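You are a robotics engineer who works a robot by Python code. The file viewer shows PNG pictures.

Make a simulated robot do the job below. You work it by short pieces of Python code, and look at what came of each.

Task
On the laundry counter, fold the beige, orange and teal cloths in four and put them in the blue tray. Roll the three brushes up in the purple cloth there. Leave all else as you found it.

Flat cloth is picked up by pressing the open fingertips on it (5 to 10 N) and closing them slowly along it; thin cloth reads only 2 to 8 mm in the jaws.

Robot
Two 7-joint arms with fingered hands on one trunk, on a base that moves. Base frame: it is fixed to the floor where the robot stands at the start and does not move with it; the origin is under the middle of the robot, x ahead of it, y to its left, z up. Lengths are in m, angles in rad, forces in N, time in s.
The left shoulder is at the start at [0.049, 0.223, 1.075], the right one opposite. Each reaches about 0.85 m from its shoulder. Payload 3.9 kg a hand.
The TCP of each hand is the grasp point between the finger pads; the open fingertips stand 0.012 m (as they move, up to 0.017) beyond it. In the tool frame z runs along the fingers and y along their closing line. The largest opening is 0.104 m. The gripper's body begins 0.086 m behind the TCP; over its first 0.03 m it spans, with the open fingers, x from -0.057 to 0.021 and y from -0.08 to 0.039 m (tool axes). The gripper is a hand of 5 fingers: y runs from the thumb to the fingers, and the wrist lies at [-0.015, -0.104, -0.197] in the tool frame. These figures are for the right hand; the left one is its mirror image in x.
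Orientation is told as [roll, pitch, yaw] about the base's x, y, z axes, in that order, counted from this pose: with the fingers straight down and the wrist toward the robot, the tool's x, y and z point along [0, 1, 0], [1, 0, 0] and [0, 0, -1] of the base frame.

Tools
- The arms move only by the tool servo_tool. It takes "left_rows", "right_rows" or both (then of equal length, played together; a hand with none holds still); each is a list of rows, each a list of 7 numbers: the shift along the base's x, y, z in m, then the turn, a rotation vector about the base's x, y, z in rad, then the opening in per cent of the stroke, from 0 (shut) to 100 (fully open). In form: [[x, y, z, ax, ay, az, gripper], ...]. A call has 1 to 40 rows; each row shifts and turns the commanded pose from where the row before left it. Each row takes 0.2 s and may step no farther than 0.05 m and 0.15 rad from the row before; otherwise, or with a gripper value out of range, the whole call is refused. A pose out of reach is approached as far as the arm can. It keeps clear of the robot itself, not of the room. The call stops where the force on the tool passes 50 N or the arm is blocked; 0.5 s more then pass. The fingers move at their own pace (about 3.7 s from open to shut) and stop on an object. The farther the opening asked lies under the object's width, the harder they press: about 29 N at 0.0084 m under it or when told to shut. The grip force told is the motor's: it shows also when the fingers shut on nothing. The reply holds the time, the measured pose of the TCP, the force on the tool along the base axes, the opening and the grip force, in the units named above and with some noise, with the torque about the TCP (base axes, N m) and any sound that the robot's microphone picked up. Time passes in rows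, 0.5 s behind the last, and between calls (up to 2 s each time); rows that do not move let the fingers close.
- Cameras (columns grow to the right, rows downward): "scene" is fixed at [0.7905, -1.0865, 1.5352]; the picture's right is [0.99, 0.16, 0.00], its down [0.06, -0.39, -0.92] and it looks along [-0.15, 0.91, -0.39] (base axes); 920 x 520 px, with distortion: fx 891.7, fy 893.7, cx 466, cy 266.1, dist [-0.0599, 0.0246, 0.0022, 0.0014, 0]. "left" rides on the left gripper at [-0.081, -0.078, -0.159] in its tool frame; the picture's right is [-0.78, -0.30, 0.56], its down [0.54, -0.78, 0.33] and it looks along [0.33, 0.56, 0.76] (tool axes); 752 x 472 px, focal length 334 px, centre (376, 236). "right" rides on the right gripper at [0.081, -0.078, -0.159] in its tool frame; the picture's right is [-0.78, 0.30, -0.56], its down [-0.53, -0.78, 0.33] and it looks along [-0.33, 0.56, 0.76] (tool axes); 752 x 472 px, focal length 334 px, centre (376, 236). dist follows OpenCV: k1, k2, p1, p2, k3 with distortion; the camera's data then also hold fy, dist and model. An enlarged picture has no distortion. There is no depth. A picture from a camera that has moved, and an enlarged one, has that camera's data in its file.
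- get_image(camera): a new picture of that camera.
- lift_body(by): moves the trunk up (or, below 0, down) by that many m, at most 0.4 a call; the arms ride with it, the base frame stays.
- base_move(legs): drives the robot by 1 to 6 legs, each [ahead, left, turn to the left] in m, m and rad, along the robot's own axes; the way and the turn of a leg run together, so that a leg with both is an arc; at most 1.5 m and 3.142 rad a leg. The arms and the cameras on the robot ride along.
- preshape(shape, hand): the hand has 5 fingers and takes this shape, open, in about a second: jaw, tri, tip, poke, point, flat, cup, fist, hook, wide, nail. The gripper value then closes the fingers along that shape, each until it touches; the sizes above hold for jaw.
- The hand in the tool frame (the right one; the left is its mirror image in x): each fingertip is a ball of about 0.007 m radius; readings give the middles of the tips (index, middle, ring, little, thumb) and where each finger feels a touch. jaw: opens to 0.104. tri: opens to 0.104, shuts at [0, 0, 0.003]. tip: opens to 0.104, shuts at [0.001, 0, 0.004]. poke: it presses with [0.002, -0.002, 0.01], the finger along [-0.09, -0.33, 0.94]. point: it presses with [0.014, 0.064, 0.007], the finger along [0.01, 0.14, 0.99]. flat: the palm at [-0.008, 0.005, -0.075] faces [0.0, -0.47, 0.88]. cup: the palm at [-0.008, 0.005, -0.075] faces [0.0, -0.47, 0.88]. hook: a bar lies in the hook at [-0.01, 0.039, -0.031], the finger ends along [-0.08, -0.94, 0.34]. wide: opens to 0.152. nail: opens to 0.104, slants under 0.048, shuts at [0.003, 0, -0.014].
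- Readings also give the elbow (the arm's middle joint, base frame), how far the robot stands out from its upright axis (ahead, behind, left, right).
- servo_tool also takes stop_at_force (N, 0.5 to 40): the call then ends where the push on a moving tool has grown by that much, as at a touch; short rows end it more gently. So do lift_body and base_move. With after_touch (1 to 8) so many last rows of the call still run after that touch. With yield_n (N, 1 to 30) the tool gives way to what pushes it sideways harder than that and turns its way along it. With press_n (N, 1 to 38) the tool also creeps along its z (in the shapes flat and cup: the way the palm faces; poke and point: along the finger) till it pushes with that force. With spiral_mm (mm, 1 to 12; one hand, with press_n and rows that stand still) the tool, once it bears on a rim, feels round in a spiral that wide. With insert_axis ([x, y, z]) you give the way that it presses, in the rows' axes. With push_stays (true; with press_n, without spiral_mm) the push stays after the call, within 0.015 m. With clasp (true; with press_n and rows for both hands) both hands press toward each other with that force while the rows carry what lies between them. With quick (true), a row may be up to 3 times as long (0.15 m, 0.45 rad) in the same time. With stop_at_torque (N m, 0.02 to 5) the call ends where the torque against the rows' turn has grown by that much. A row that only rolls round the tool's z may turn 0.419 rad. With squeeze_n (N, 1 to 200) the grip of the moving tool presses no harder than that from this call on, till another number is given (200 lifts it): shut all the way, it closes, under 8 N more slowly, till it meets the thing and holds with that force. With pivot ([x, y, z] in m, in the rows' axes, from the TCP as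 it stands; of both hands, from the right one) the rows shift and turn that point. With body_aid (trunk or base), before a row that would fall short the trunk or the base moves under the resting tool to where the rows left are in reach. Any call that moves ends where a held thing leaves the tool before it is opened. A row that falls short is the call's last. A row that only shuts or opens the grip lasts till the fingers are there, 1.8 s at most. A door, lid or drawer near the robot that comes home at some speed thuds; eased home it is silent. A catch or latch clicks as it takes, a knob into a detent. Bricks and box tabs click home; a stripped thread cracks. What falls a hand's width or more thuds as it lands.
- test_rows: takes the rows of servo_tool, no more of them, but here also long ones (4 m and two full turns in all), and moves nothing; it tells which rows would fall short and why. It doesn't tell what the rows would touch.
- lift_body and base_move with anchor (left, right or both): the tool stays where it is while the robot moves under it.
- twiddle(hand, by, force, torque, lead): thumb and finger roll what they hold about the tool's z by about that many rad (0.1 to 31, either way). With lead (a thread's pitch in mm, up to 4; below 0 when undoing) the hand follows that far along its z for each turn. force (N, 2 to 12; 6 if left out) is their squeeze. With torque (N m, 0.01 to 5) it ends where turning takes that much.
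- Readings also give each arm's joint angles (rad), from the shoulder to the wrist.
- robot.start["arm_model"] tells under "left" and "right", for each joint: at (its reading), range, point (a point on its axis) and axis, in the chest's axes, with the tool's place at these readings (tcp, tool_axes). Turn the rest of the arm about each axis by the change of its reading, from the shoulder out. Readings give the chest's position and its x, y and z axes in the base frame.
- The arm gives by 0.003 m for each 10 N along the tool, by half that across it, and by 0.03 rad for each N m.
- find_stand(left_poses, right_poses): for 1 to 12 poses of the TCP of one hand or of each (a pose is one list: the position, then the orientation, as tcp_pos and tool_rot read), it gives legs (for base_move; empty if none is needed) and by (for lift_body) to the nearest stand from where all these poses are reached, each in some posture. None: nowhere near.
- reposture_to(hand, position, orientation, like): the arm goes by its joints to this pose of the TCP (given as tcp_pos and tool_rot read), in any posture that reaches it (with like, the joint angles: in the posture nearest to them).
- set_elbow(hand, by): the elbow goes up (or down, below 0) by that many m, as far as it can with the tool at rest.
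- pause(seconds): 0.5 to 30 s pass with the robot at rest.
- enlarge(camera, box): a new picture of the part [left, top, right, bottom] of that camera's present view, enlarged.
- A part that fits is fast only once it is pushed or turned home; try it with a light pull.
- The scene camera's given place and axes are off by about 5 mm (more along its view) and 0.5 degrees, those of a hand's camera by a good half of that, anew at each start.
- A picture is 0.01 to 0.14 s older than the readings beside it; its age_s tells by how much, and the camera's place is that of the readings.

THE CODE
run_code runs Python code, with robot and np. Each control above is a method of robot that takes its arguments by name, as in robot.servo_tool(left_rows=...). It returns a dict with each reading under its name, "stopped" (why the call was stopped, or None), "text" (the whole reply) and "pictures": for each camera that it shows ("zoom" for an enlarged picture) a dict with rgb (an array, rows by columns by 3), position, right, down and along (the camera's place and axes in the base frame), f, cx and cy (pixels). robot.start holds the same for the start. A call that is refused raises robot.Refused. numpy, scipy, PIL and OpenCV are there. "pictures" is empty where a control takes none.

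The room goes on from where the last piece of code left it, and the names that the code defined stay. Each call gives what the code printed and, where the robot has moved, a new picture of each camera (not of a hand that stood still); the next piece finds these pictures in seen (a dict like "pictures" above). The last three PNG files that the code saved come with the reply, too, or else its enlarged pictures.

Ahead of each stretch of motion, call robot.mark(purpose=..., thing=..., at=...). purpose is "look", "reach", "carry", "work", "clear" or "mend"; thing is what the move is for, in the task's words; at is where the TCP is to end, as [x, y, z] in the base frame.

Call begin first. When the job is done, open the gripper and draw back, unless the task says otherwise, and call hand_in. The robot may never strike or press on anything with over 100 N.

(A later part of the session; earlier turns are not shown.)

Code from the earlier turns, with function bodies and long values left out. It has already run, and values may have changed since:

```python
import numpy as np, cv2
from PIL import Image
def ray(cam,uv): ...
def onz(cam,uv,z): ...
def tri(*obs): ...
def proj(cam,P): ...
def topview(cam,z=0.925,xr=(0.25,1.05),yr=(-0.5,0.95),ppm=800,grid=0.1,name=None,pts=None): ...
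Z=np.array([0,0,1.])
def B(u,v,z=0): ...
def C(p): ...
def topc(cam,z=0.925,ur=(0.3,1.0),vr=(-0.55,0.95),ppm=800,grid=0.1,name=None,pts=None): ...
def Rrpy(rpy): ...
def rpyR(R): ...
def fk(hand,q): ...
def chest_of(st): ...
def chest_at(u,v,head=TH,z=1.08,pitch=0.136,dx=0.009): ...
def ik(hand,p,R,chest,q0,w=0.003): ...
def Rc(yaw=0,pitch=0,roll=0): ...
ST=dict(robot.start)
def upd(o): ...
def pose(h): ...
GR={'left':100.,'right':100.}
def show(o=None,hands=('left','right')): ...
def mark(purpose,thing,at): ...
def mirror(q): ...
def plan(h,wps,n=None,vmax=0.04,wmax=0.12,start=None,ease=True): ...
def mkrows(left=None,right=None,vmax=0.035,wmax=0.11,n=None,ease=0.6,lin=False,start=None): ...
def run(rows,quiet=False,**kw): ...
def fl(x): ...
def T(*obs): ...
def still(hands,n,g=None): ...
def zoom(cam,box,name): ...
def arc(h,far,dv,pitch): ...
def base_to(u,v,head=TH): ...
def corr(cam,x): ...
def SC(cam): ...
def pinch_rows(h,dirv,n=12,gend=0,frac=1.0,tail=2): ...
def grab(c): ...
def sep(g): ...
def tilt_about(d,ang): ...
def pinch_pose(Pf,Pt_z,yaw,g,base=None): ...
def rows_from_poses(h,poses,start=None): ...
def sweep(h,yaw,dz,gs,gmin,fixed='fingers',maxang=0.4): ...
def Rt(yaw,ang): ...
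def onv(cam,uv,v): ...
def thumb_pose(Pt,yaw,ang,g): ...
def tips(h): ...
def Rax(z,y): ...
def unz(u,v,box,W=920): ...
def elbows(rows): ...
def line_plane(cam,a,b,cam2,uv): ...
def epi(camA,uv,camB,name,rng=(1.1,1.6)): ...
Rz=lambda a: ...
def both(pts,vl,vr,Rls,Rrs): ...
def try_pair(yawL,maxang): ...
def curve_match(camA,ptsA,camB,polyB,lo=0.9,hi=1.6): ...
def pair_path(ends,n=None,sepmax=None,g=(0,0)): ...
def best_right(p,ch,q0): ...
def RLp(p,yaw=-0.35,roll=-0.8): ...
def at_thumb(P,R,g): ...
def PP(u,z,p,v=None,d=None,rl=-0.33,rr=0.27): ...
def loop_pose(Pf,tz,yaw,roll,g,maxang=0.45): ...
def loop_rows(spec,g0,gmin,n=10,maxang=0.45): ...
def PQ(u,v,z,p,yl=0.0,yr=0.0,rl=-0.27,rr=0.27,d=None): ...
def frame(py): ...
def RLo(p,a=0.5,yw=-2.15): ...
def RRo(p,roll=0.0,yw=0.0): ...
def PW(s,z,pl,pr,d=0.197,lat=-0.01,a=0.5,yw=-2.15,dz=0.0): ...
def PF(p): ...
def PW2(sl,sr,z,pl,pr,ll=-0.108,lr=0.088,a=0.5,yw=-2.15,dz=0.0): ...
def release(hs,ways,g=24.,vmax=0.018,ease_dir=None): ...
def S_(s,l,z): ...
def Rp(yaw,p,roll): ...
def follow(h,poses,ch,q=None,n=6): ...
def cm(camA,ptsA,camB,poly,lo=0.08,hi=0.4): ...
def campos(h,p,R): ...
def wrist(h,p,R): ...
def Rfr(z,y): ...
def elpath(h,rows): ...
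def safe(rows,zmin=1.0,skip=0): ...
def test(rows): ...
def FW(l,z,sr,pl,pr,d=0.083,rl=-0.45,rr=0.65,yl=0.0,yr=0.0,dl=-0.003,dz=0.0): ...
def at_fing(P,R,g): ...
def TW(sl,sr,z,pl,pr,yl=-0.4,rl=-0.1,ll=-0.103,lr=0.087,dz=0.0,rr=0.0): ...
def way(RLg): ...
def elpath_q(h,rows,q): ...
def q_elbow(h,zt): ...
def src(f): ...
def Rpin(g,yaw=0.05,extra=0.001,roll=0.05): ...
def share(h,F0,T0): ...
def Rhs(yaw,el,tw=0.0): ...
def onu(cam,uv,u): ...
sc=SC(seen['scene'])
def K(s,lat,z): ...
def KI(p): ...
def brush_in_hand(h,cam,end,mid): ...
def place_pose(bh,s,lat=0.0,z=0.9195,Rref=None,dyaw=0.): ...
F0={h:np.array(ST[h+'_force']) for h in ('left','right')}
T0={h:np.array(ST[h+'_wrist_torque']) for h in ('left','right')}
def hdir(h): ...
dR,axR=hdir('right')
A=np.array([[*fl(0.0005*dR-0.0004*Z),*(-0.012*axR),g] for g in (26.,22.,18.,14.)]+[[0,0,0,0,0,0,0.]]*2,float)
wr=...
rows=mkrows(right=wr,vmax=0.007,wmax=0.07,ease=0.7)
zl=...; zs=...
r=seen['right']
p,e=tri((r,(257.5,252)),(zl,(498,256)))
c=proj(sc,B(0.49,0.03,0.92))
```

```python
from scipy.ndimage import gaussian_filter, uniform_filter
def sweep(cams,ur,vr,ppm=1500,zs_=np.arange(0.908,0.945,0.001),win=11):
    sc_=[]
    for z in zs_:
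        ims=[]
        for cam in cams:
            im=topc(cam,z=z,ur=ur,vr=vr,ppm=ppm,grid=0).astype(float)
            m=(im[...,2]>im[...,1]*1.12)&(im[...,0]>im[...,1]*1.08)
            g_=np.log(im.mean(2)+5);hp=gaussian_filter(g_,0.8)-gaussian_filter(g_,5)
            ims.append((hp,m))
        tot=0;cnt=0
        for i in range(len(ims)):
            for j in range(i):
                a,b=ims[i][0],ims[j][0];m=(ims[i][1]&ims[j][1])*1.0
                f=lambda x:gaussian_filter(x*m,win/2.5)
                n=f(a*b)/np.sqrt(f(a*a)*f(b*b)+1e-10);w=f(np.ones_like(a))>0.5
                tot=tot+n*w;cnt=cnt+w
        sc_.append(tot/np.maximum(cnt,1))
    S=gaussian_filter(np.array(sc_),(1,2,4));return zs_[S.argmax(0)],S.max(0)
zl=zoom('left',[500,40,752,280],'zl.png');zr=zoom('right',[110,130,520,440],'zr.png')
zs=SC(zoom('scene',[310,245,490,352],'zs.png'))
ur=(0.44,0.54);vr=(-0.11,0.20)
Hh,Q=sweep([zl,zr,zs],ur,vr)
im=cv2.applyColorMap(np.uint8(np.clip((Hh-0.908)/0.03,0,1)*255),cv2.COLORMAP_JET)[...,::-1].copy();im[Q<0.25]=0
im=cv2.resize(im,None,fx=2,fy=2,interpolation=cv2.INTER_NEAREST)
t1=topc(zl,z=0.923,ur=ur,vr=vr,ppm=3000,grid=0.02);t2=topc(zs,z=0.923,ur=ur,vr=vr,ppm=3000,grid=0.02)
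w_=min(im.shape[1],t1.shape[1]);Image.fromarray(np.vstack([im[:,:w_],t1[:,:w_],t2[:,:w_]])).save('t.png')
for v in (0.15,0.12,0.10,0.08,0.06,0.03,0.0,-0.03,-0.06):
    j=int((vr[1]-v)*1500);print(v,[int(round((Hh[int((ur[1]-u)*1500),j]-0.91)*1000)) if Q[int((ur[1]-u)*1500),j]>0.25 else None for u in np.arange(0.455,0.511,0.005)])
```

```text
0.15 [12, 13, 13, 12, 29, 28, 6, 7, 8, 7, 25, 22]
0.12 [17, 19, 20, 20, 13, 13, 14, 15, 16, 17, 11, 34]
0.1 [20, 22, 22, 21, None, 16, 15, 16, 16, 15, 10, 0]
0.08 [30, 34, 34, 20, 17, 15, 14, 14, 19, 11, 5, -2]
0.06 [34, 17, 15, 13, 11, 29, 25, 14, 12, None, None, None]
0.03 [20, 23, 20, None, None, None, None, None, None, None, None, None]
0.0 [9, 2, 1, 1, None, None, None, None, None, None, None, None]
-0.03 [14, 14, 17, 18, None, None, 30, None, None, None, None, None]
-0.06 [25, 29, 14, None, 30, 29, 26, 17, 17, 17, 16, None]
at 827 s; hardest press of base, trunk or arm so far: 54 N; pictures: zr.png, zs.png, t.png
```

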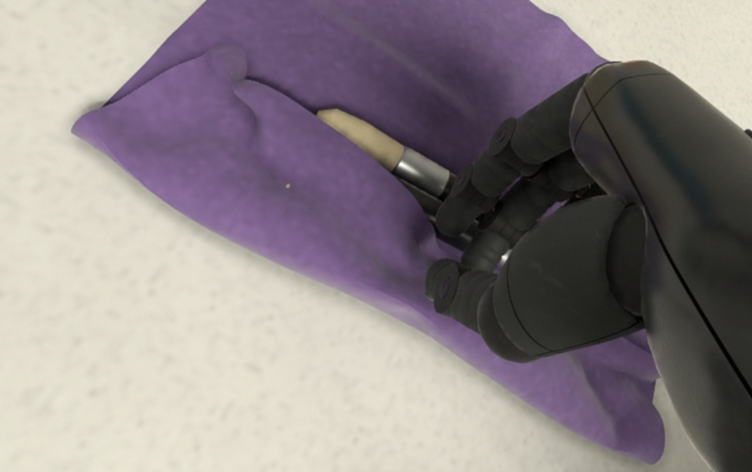

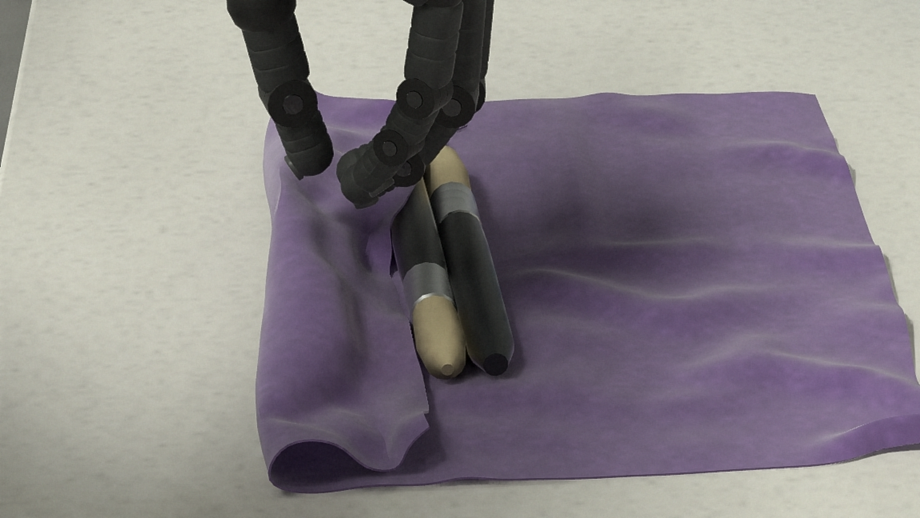

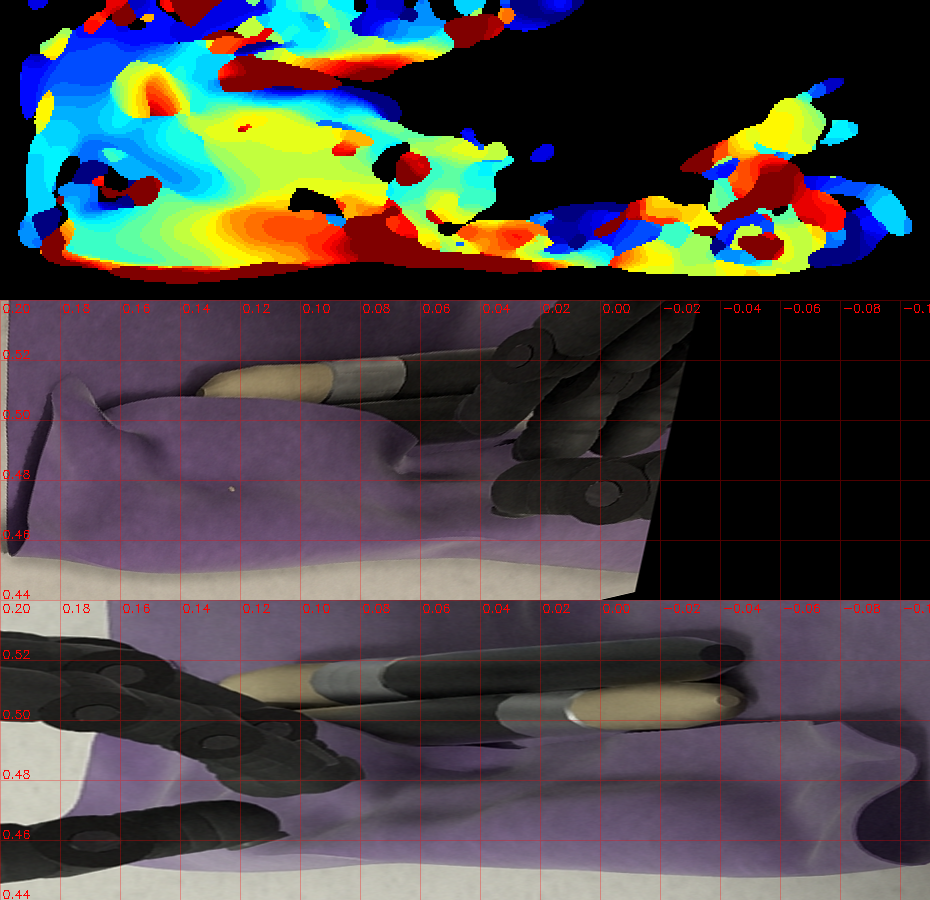

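```python
g=33;Rg=Rp(0.03,-0.06,0.04)
wr=[at_fing(B(0.484,0.055,0.94),Rg,g),at_fing(B(0.483,0.055,0.9245),Rg,g),at_fing(B(0.4915,0.055,0.9215),Rg,g)]
rows=mkrows(right=wr,vmax=0.005,wmax=0.07,ease=0.5)
A=np.array(rows['right_rows']);A[:,6]=np.minimum(g,np.arange(1,len(A)+1)*9);rows={'right_rows':A.tolist()}
F0['right']=np.array(ST['right_force']);T0['right']=np.array(ST['right_wrist_torque'])
mark('mend','brushes',wr[-1][0])
if safe(rows,1.06):
    o=run(rows)
    share('right',F0['right'],T0['right']);print(tips('right'))
    zs=SC(zoom('scene',[310,240,470,352],'zs.png'))
    zl=zoom('left',[500,40,752,280],'zl.png')
```

```text
11 rows: right hand would fall short: row 6 (row 6: joint 4 at its end (1 is at the shoulder); short by 0.005 m and 0.017 rad; another posture of the arm reaches the last pose; with body_aid the robot looks for a place from which the rows are in reach)
right_rows lowest elbow 1.177 end [ 0.27 -0.26  1.18]
at 827 s; hardest press of base, trunk or arm so far: 54 N; pictures: scene
```

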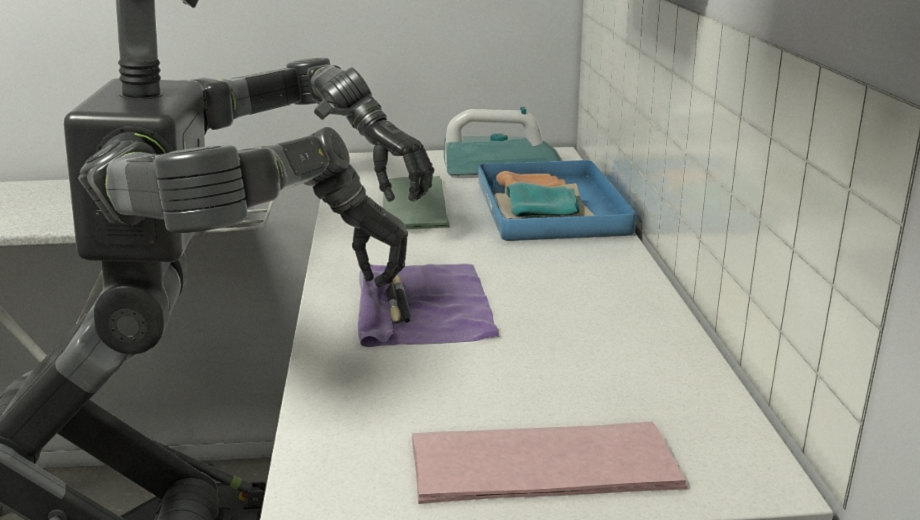

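```python
x,y,a=ST['robot x, y, heading'];t=B(0.015,0.15)[:2]-[x,y]
mark('reach','brushes',pose('right')[0])
o=upd(robot.base_move(legs=[[float(t[0]*np.cos(a)+t[1]*np.sin(a)),float(-t[0]*np.sin(a)+t[1]*np.cos(a)),0.0]],anchor='both'))
show(o);print(ST['robot x, y, heading'],ST['chest position'])
```

```text
t 829.5 stopped: None []
left uvz [0.5313 0.3042 1.0039] rpy [-0.12 -0.2  -0.62] F [-1.  -1.3  0.7] w 0.0378 g 0.0 elb [0.24 0.64 1.13] q [ 1.6   1.   -1.39  1.92  1.43 -0.87  0.37]
right uvz [0.4811 0.0592 0.9536] rpy [0.04 0.13 0.04] F [-0.6  0.9 -0.2] w 0.0 g 2.8 elb [ 0.31 -0.25  1.23] q [ 2.    0.63 -1.91  2.01  1.26 -1.19  1.45]
[-0.0238, 0.1494, 0.259] [-0.0321, 0.1488, 1.1386]
at 830 s; hardest press of base, trunk or arm so far: 54 N; pictures: scene, right
```

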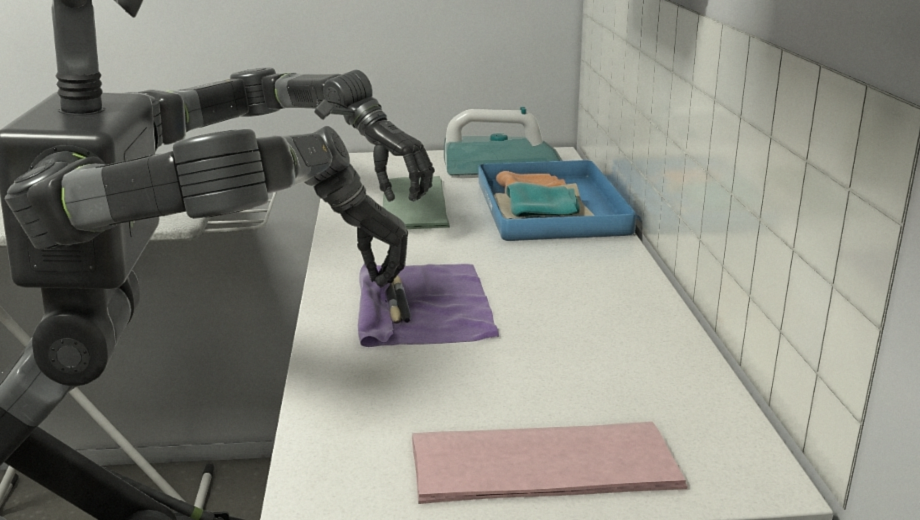

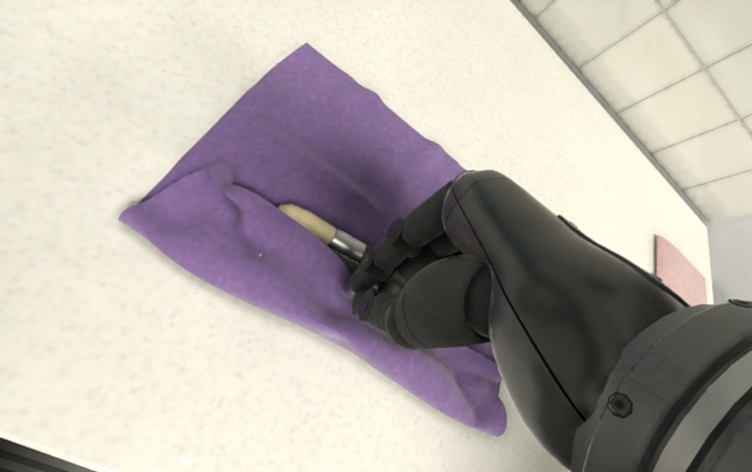

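```python
g=33;Rg=Rp(0.04,-0.06,0.04)
r1=mkrows(right=[at_fing(B(0.484,0.055,0.943),Rg,g)],n=5,ease=0.3)
old=dict(GR);GR['right']=g
wr=[at_fing(B(0.483,0.055,0.9245),Rg,g),at_fing(B(0.4915,0.055,0.9215),Rg,g)]
r2=mkrows(right=wr,vmax=0.005,wmax=0.07,ease=0.5,start={'right':at_fing(B(0.484,0.055,0.943),Rg,g)[:2]});GR.update(old)
rows={'right_rows':r1['right_rows']+r2['right_rows']}
F0['right']=np.array(ST['right_force']);T0['right']=np.array(ST['right_wrist_torque'])
mark('mend','brushes',wr[-1][0])
if safe(rows,1.06):
    o=run(rows)
    share('right',F0['right'],T0['right']);print(tips('right'))
    zs=SC(zoom('scene',[310,240,470,352],'zs.png'))
    zl=zoom('left',[500,40,752,280],'zl.png')
```

```text
12 rows: every row is in reach
right_rows lowest elbow 1.206 end [ 0.31 -0.26  1.21]
t 832.3 stopped: None [('right_touch', [None, [-0.0121, 0.0393, 0.0006], None, None, None])]
right uvz [0.4664 0.0538 0.9247] rpy [ 0.04 -0.06  0.04] F [-1.8  1.1  1.7] w 0.0348 g 0.0 elb [ 0.3  -0.26  1.21] q [ 1.94  0.67 -1.98  2.21  0.88 -1.21  1.72]
  >> right_touch: [-, [-0.0121, 0.0393, 0.0006], -, -, -] | right joints allow a turn about the tool's z of: [1.571, -0.873] | hardest press of base, trunk or arm so far: 54 N | stops so far: 3
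dF [-1.2  0.2  1.9] centre of load x,y -0.0288 0.0736 touch [None, [-0.0121, 0.0393, 0.0006], None, None, None]
[[0.4904 0.0612 0.9222]
 [0.4912 0.0437 0.9212]
 [0.4925 0.0275 0.9246]
 [0.4942 0.0115 0.9368]
 [0.4421 0.0519 0.9194]]
at 832 s; hardest press of base, trunk or arm so far: 54 N; pictures: scene, right, zs.png, zl.png
```

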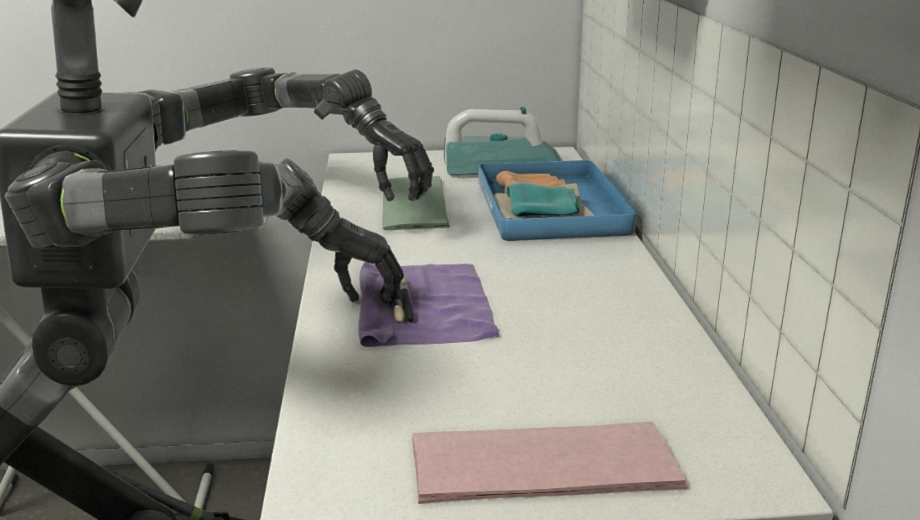

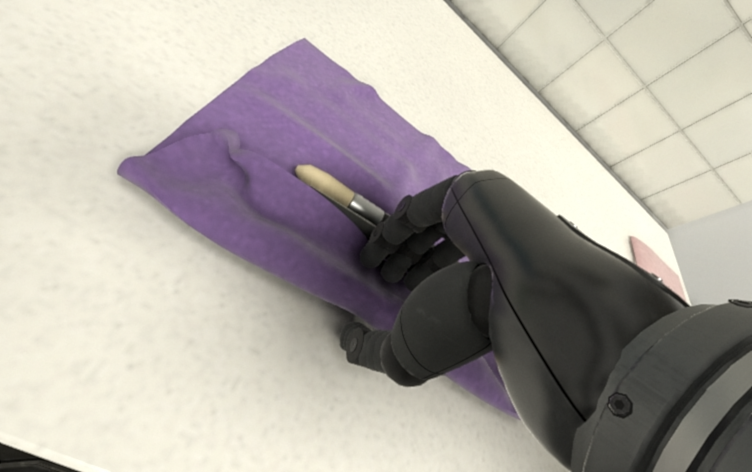

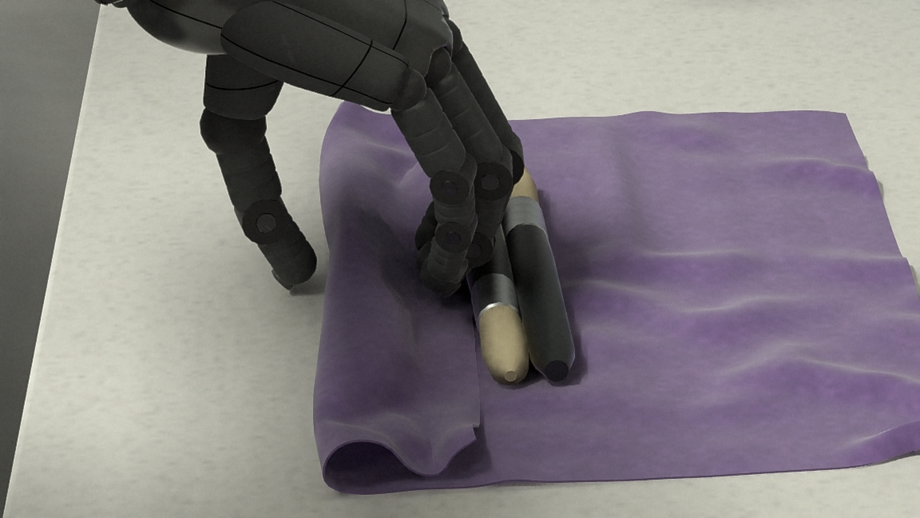

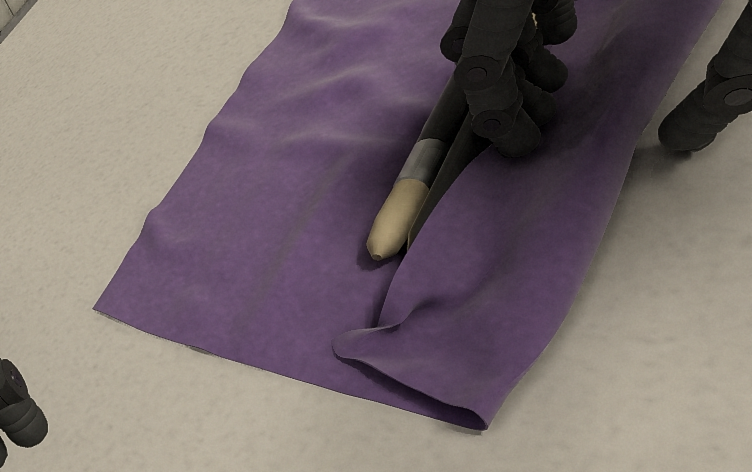

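```python
dR,axR=hdir('right')
A=np.array([[0,0,dz,*(da*axR),g] for g,dz,da in ((29.,-0.0004,-0.01),(25.,-0.0006,-0.02),(21.,-0.0008,-0.03),(18.,-0.0008,-0.03))]+[[0,0,-0.0003,0,0,0,18.]],float)
o=run({'right_rows':A.tolist()},squeeze_n=6)
share('right',F0['right'],T0['right']);print(tips('right'))
o=run({'right_rows':[[0,0,0,0,0,0,0.]]*2},squeeze_n=6)
share('right',F0['right'],T0['right']);print(tips('right'))
zs=SC(zoom('scene',[310,240,470,352],'zs.png'))
zl=zoom('left',[500,40,752,280],'zl.png')
```

```text
t 833.8 stopped: None [('right_touch', [None, None, None, None, [0.004, -0.0169, 0.0107]])]
right uvz [0.4661 0.0535 0.9229] rpy [ 0.04 -0.15  0.04] F [-1.4  0.8  3.9] w 0.0204 g 5.9 elb [ 0.31 -0.26  1.2 ] q [ 1.91  0.67 -2.    2.26  0.73 -1.26  1.79]
  >> right_touch: [-, -, -, -, [0.004, -0.0169, 0.0107]] | right joints allow a turn about the tool's z of: [1.571, -0.873] | hardest press of base, trunk or arm so far: 54 N | stops so far: 3
dF [-0.8 -0.1  4.1] centre of load x,y -0.0086 -0.009 touch [None, None, None, None, [0.004, -0.0169, 0.0107]]
[[0.4819 0.06   0.9215]
 [0.4839 0.0435 0.9216]
 [0.4824 0.0267 0.9246]
 [0.4819 0.0106 0.9364]
 [0.4526 0.0548 0.9195]]
t 835.0 stopped: None [('right_touch', [[0.0069, 0.0101, 0.003], None, None, None, [0.0044, -0.0159, 0.0114]])]
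right uvz [0.4665 0.0533 0.9233] rpy [ 0.04 -0.15  0.04] F [-0.3  0.7  4.2] w 0.018 g 6.5 elb [ 0.31 -0.26  1.2 ] q [ 1.91  0.67 -2.    2.26  0.74 -1.26  1.79]
  >> left_mean force: [-0.78, -1.3, 0.58] | right_mean force: [-1.01, 0.43, 3.94] | right_touch: [[0.0069, 0.0101, 0.003], -, -, -, [0.0044, -0.0159, 0.0114]] | right joints allow a turn about the tool's z of: [1.571, -0.873] | hardest press of base, trunk or arm so far: 54 N | stops so far: 3
dF [ 0.3 -0.2  4.4] centre of load x,y -0.009 -0.0145 touch [[0.0069, 0.0101, 0.003], None, None, None, [0.0044, -0.0159, 0.0114]]
[[0.4824 0.0598 0.9219]
 [0.482  0.0434 0.9208]
 [0.4803 0.0259 0.9234]
 [0.4792 0.0111 0.9358]
 [0.4531 0.0547 0.9199]]
at 835 s; hardest press of base, trunk or arm so far: 54 N; pictures: scene, right, zs.png, zl.png
```

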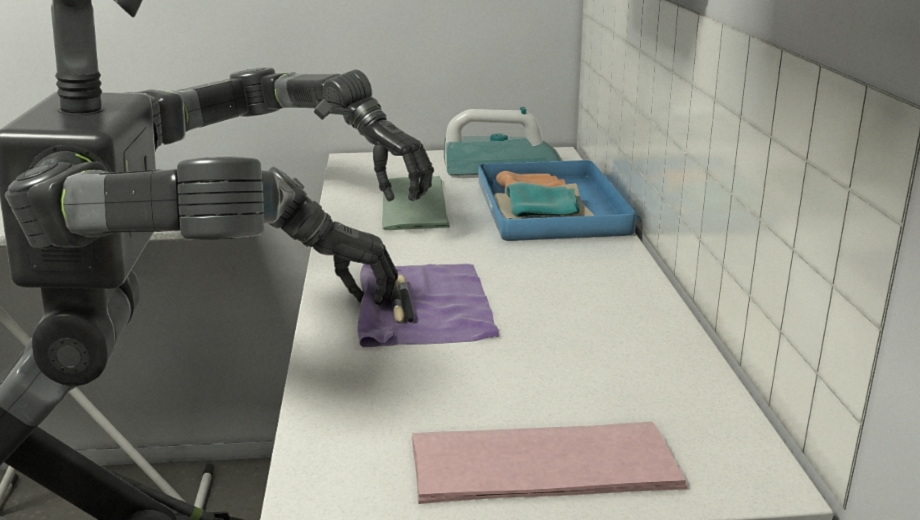

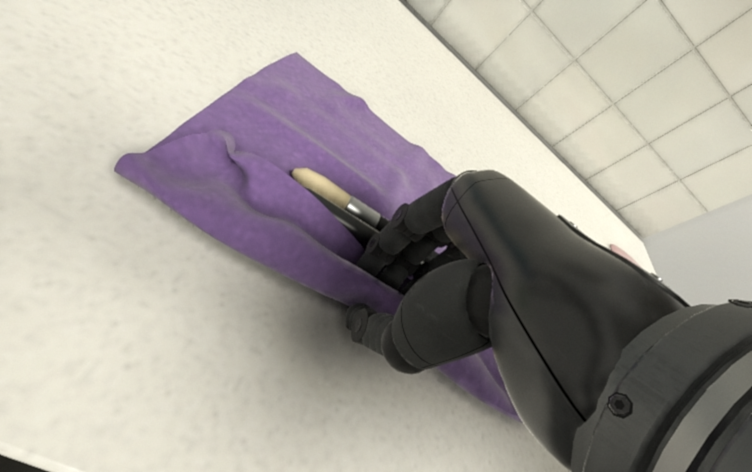

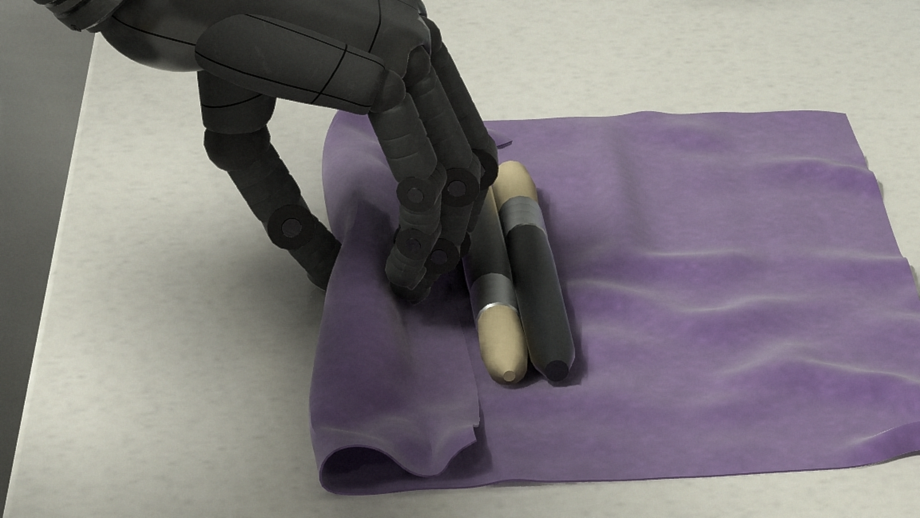

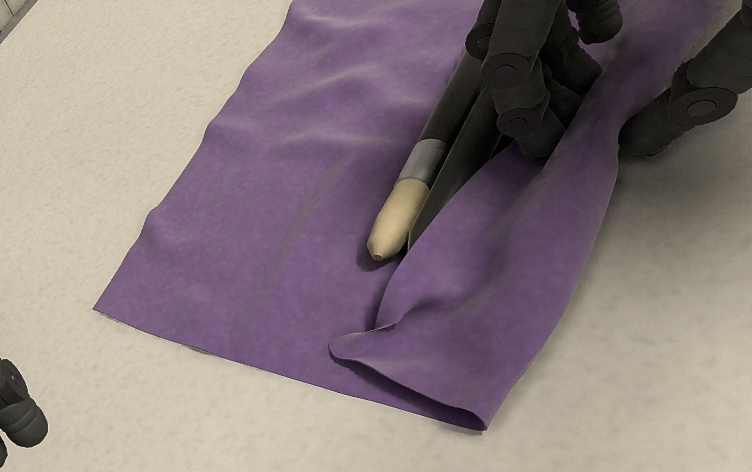

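```python
print('C',np.round(C(onz(zs,(557,371),0.92)),4),np.round(C(onz(zl,(378,257),0.92)),4),'B',np.round(C(onz(zs,(511,377),0.92)),4))
v0=0.0533
wr=[(B(0.468,v0,0.936),Rp(0.04,-0.12,0.04),0),(B(0.482,v0,0.946),Rp(0.045,-0.02,0.04),0),(B(0.510,v0,0.9475),Rp(0.055,0.14,0.04),0),(B(0.533,v0,0.944),Rp(0.065,0.34,0.04),0),(B(0.542,v0,0.934),Rp(0.07,0.48,0.04),0)]
rows=mkrows(right=wr,vmax=0.009,wmax=0.08,ease=0.6)
mark('work','brushes',wr[-1][0])
if safe(rows,1.06):
    o=run(rows)
    print(tips('right'))
    zs=SC(zoom('scene',[330,240,490,352],'zs.png'))
    zl=zoom('left',[470,30,722,270],'zl.png')
```

```text
C [ 0.5273 -0.0357  0.92  ] [0.5175 0.1309 0.92  ] B [ 0.5122 -0.0384  0.92  ]
13 rows: every row is in reach
right_rows lowest elbow 1.195 end [ 0.34 -0.2   1.19]
t 838.0 stopped: None [('right_touch', [[0.0093, 0.0082, 0.0113], [-0.0071, 0.0044, 0.0097], None, None, None])]
right uvz [0.5431 0.0546 0.9353] rpy [0.04 0.48 0.07] F [0.2 0.5 5.8] w 0.0062 g 5.9 elb [ 0.34 -0.19  1.2 ] q [ 1.88  0.44 -1.88  1.41  1.71 -1.27  0.89]
  >> right_touch: [[0.0093, 0.0082, 0.0113], [-0.0071, 0.0044, 0.0097], -, -, -] | right joints allow a turn about the tool's z of: [1.571, -1.745] | hardest press of base, trunk or arm so far: 54 N | stops so far: 3
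[[0.5485 0.0597 0.9292]
 [0.5481 0.0434 0.9308]
 [0.5493 0.0271 0.9323]
 [0.5571 0.013  0.9405]
 [0.5378 0.0535 0.9371]]
at 838 s; hardest press of base, trunk or arm so far: 54 N; pictures: scene, right, zs.png, zl.png
```

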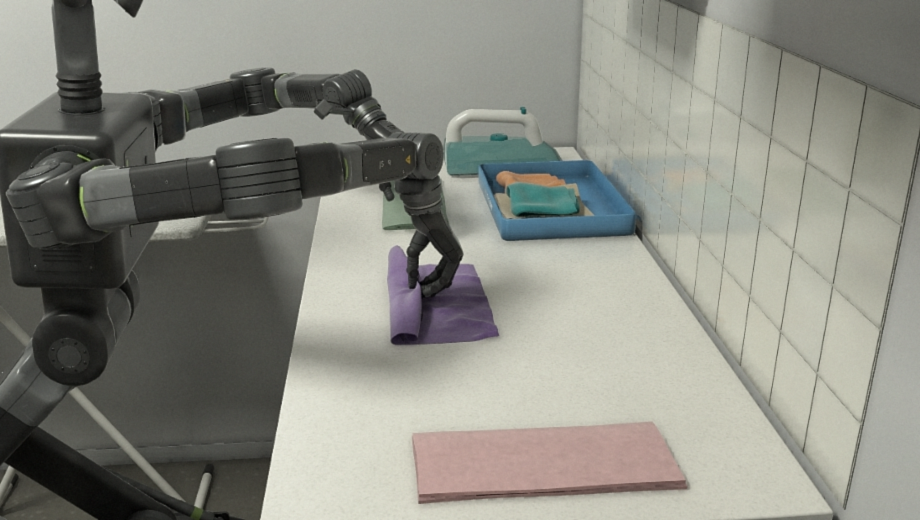

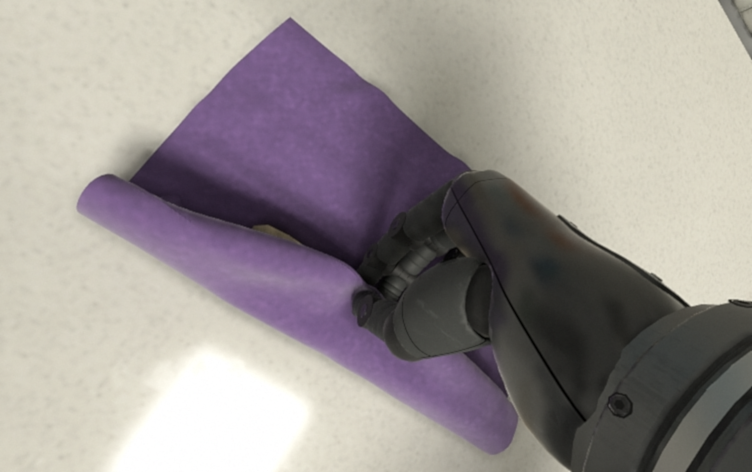

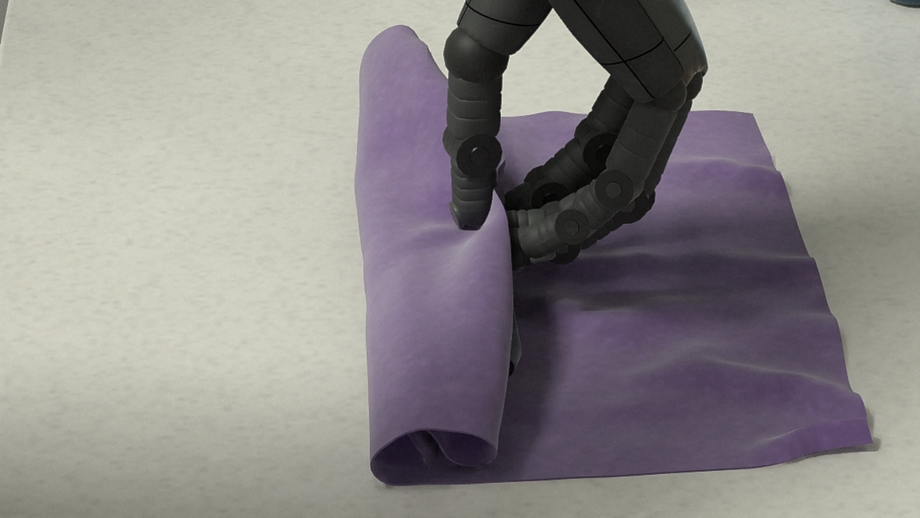

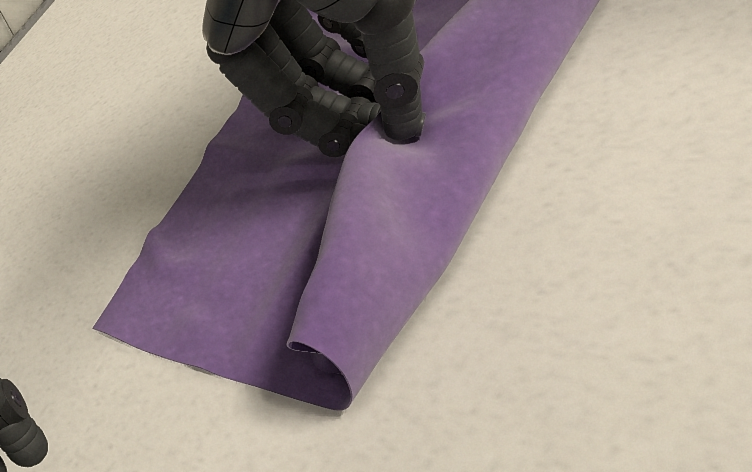

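```python
v0=0.0546
wr=[(B(0.540,v0,0.950),Rp(0.07,0.35,0.04),0),(B(0.524,v0,0.968),Rp(0.06,0.05,0.04),0),(B(0.514,v0,0.974),Rp(0.05,-0.2,0.04),0)]
rows=mkrows(right=wr,vmax=0.009,wmax=0.09,ease=0.6)
mark('mend','purple cloth',wr[-1][0])
if safe(rows,1.06):
    o=run(rows,squeeze_n=12)
    print(tips('right'))
    zs=SC(zoom('scene',[310,215,510,352],'zs.png'))
    zl=zoom('left',[470,10,742,270],'zl.png')
```

```text
9 rows: every row is in reach
right_rows lowest elbow 1.207 end [ 0.3  -0.26  1.22]
t 841.0 stopped: None []
right uvz [0.5126 0.0524 0.9707] rpy [ 0.04 -0.2   0.05] F [-0.7  1.2 -0.3] w 0.0 g 12.7 elb [ 0.3  -0.26  1.23] q [ 2.01  0.67 -1.97  2.13  0.84 -1.17  1.66]
  >> right joints allow a turn about the tool's z of: [1.745, -0.873] | hardest press of base, trunk or arm so far: 54 N | stops so far: 3
[[0.5215 0.059  0.969 ]
 [0.5192 0.0418 0.968 ]
 [0.5161 0.0248 0.9698]
 [0.5166 0.0091 0.9816]
 [0.509  0.0524 0.9678]]
at 841 s; hardest press of base, trunk or arm so far: 54 N; pictures: scene, right, zs.png, zl.png
```

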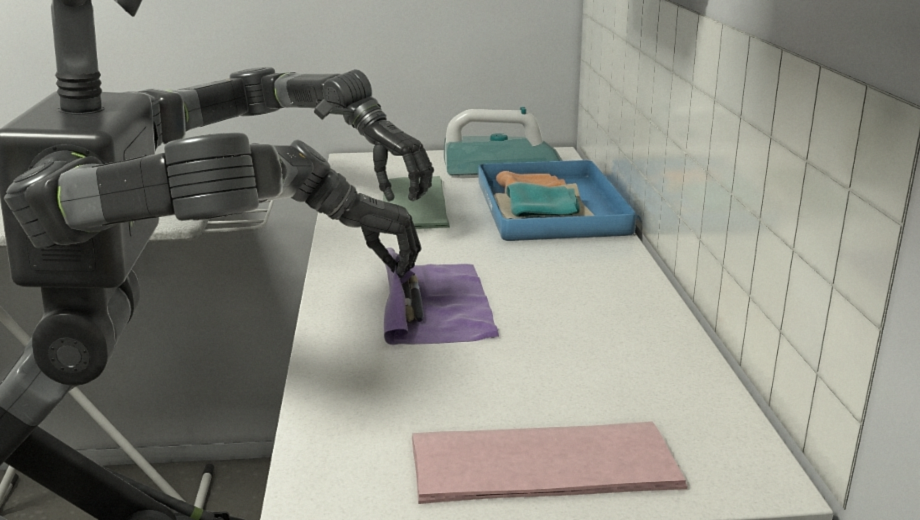

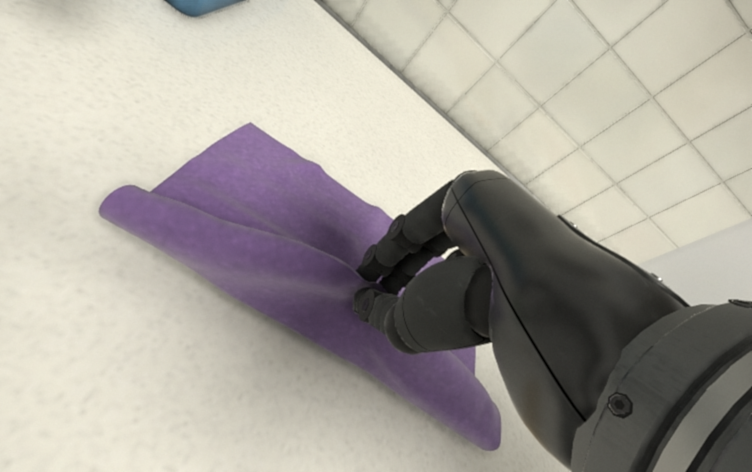

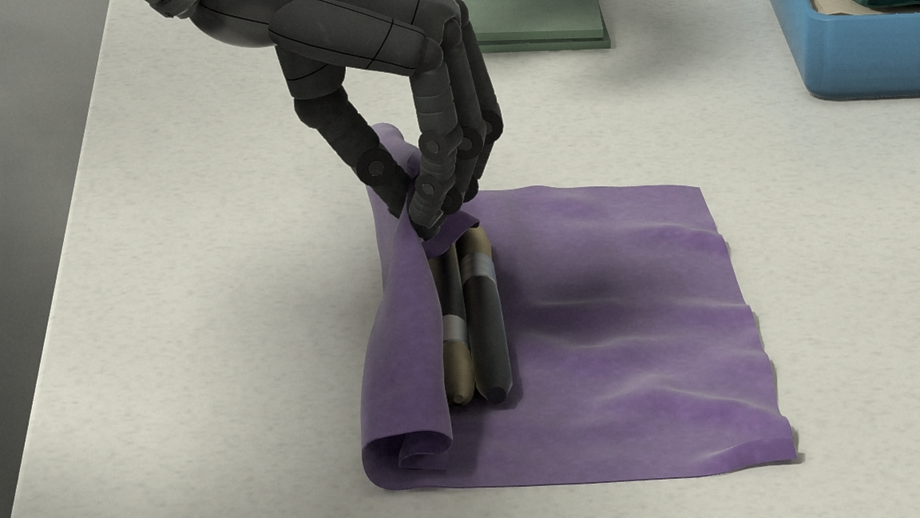

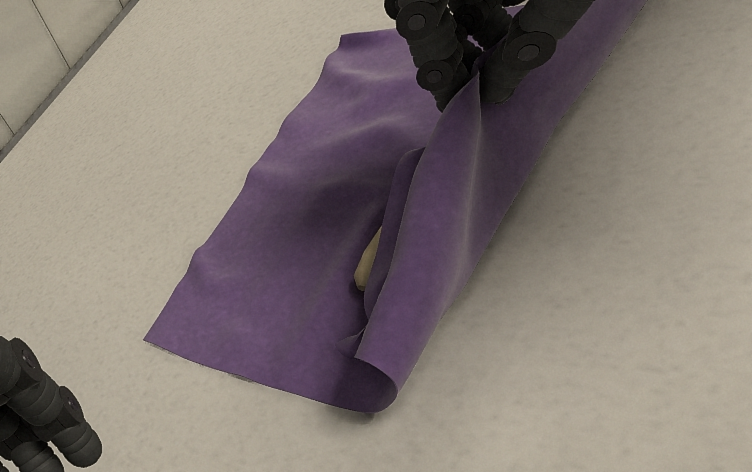

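```python
c=proj(sc,B(0.52,-0.01,0.935));z2=SC(zoom('scene',[c[0]-77,c[1]-45,c[0]+77,c[1]+42],'z2.png'))
c=proj(sc,B(0.52,-0.09,0.92));z3=SC(zoom('scene',[c[0]-40,c[1]-30,c[0]+40,c[1]+15],'z3.png'))
zl=zoom('left',[540,70,700,250],'zl.png')
```

```text
at 841 s; hardest press of base, trunk or arm so far: 54 N; pictures: z2.png, z3.png, zl.png
```

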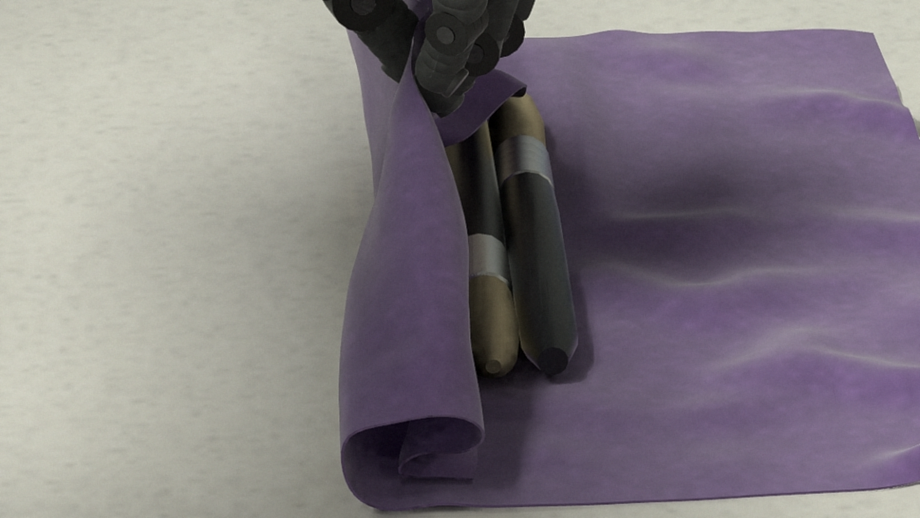

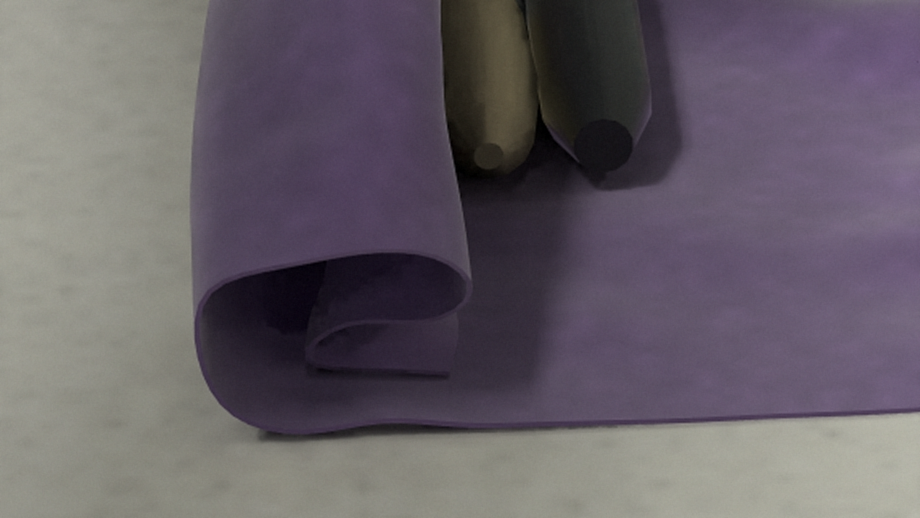

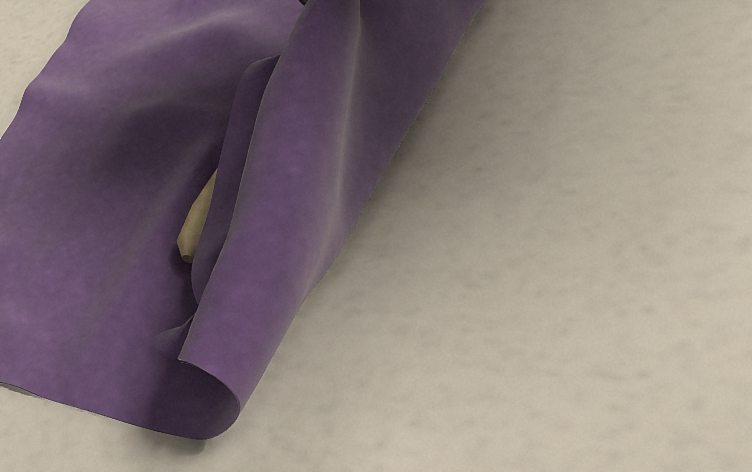

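```python
v0=0.0524
wr=[(B(0.498,v0,0.966),Rp(0.05,-0.28,0.04),0),(B(0.480,v0,0.950),Rp(0.05,-0.35,0.04),0)]
rows=mkrows(right=wr,vmax=0.008,wmax=0.09,ease=0.6)
mark('mend','purple cloth',wr[-1][0])
if safe(rows,1.06):
    o=run(rows)
    print(tips('right'))
    zs=SC(zoom('scene',[310,215,510,352],'zs.png'))
    zl=zoom('left',[470,10,742,270],'zl.png')
```

```text
6 rows: every row is in reach
right_rows lowest elbow 1.203 end [ 0.3  -0.26  1.2 ]
t 842.6 stopped: None []
right uvz [0.4799 0.0522 0.95  ] rpy [ 0.04 -0.35  0.05] F [-0.8  1.   0.3] w 0.0 g 12.0 elb [ 0.3  -0.26  1.21] q [ 1.94  0.68 -2.04  2.33  0.51 -1.33  1.89]
  >> right joints allow a turn about the tool's z of: [1.396, -1.047] | hardest press of base, trunk or arm so far: 54 N | stops so far: 3
[[0.4889 0.0588 0.9497]
 [0.4868 0.0416 0.9483]
 [0.4834 0.0246 0.9494]
 [0.4821 0.0089 0.9612]
 [0.4768 0.0523 0.9466]]
at 843 s; hardest press of base, trunk or arm so far: 54 N; pictures: scene, right, zs.png, zl.png
```

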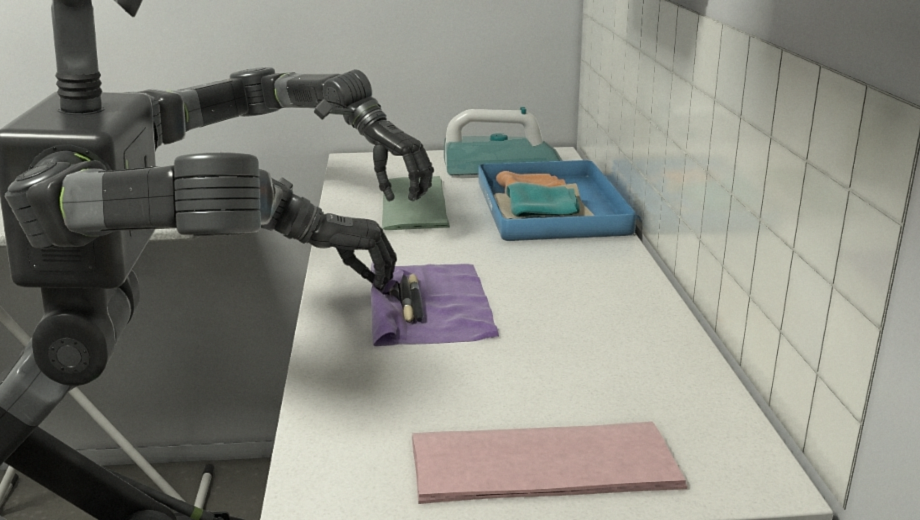

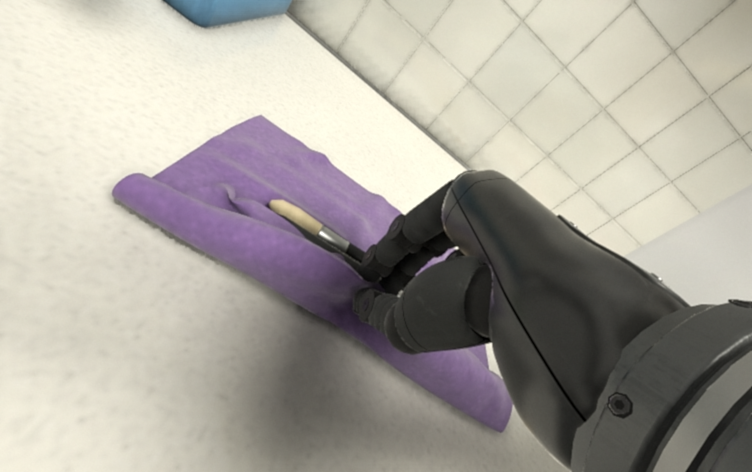

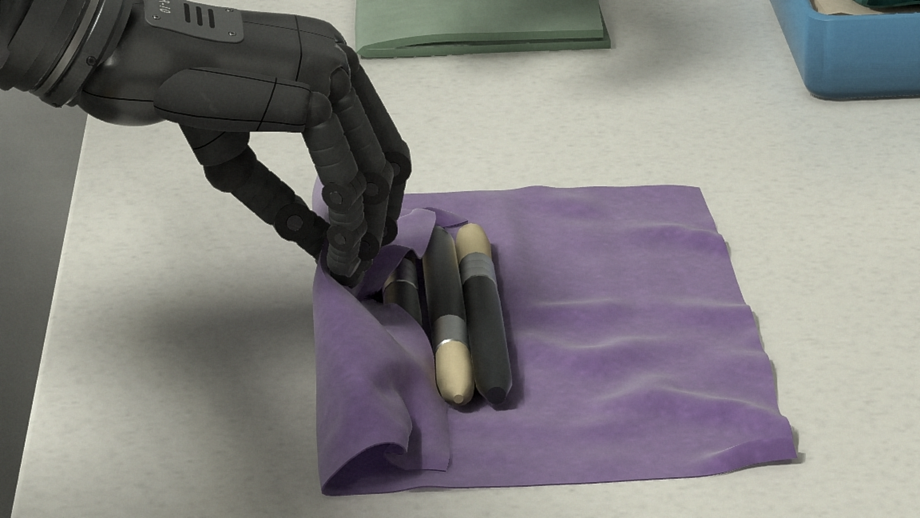

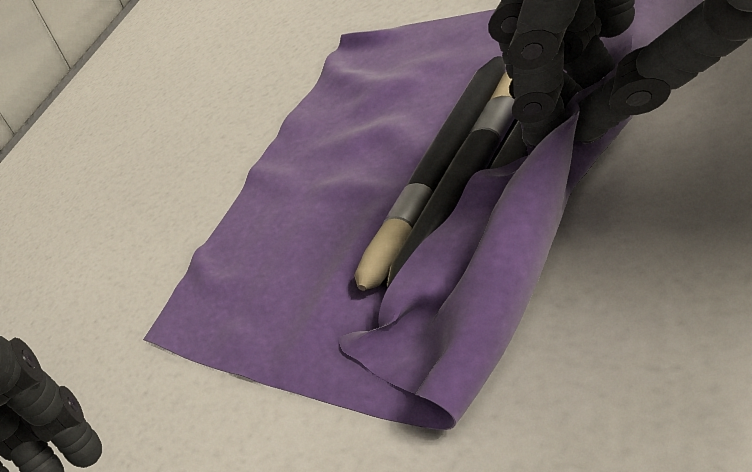

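```python
v0=0.0522
r1=mkrows(right=[(B(0.485,v0,0.955),Rp(0.05,-0.37,0.04),0),(B(0.494,v0,0.952),Rp(0.05,-0.37,0.04),0)],n=3,ease=0.3)
old=dict(GR)
wr=[(B(0.492,v0,0.956),Rp(0.05,-0.35,0.04),30),(B(0.490,v0,0.975),Rp(0.05,-0.2,0.04),48),(B(0.52,v0,0.985),Rp(0.07,0.1,0.04),48)]
r2=mkrows(right=wr,vmax=0.012,wmax=0.1,ease=0.3,start={'right':(B(0.494,v0,0.952),Rp(0.05,-0.37,0.04))})
A=np.array(r2['right_rows']);A[:,6]=np.minimum(48,24+6*np.arange(len(A)))
rows={'right_rows':r1['right_rows']+[[0,0,0,0,0,0,g] for g in (8.,14.,20.)]+A.tolist()}
mark('clear','purple cloth',wr[-1][0])
if safe(rows,1.06):
    o=run(rows)
    zs=SC(zoom('scene',[310,215,510,352],'zs.png'))
    zl=zoom('left',[470,10,742,270],'zl.png')
```

```text
12 rows: every row is in reach
right_rows lowest elbow 1.205 end [ 0.3  -0.24  1.24]
t 846.4 stopped: None []
right uvz [0.5204 0.0522 0.9849] rpy [0.04 0.1  0.07] F [-0.9  1.3  0.1] w 0.0488 g 0.0 elb [ 0.3  -0.24  1.25] q [ 2.08  0.61 -1.95  1.87  1.37 -1.12  1.28]
  >> right joints allow a turn about the tool's z of: [2.618, -2.793] | hardest press of base, trunk or arm so far: 54 N | stops so far: 3
at 846 s; hardest press of base, trunk or arm so far: 54 N; pictures: scene, right, zs.png, zl.png
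```

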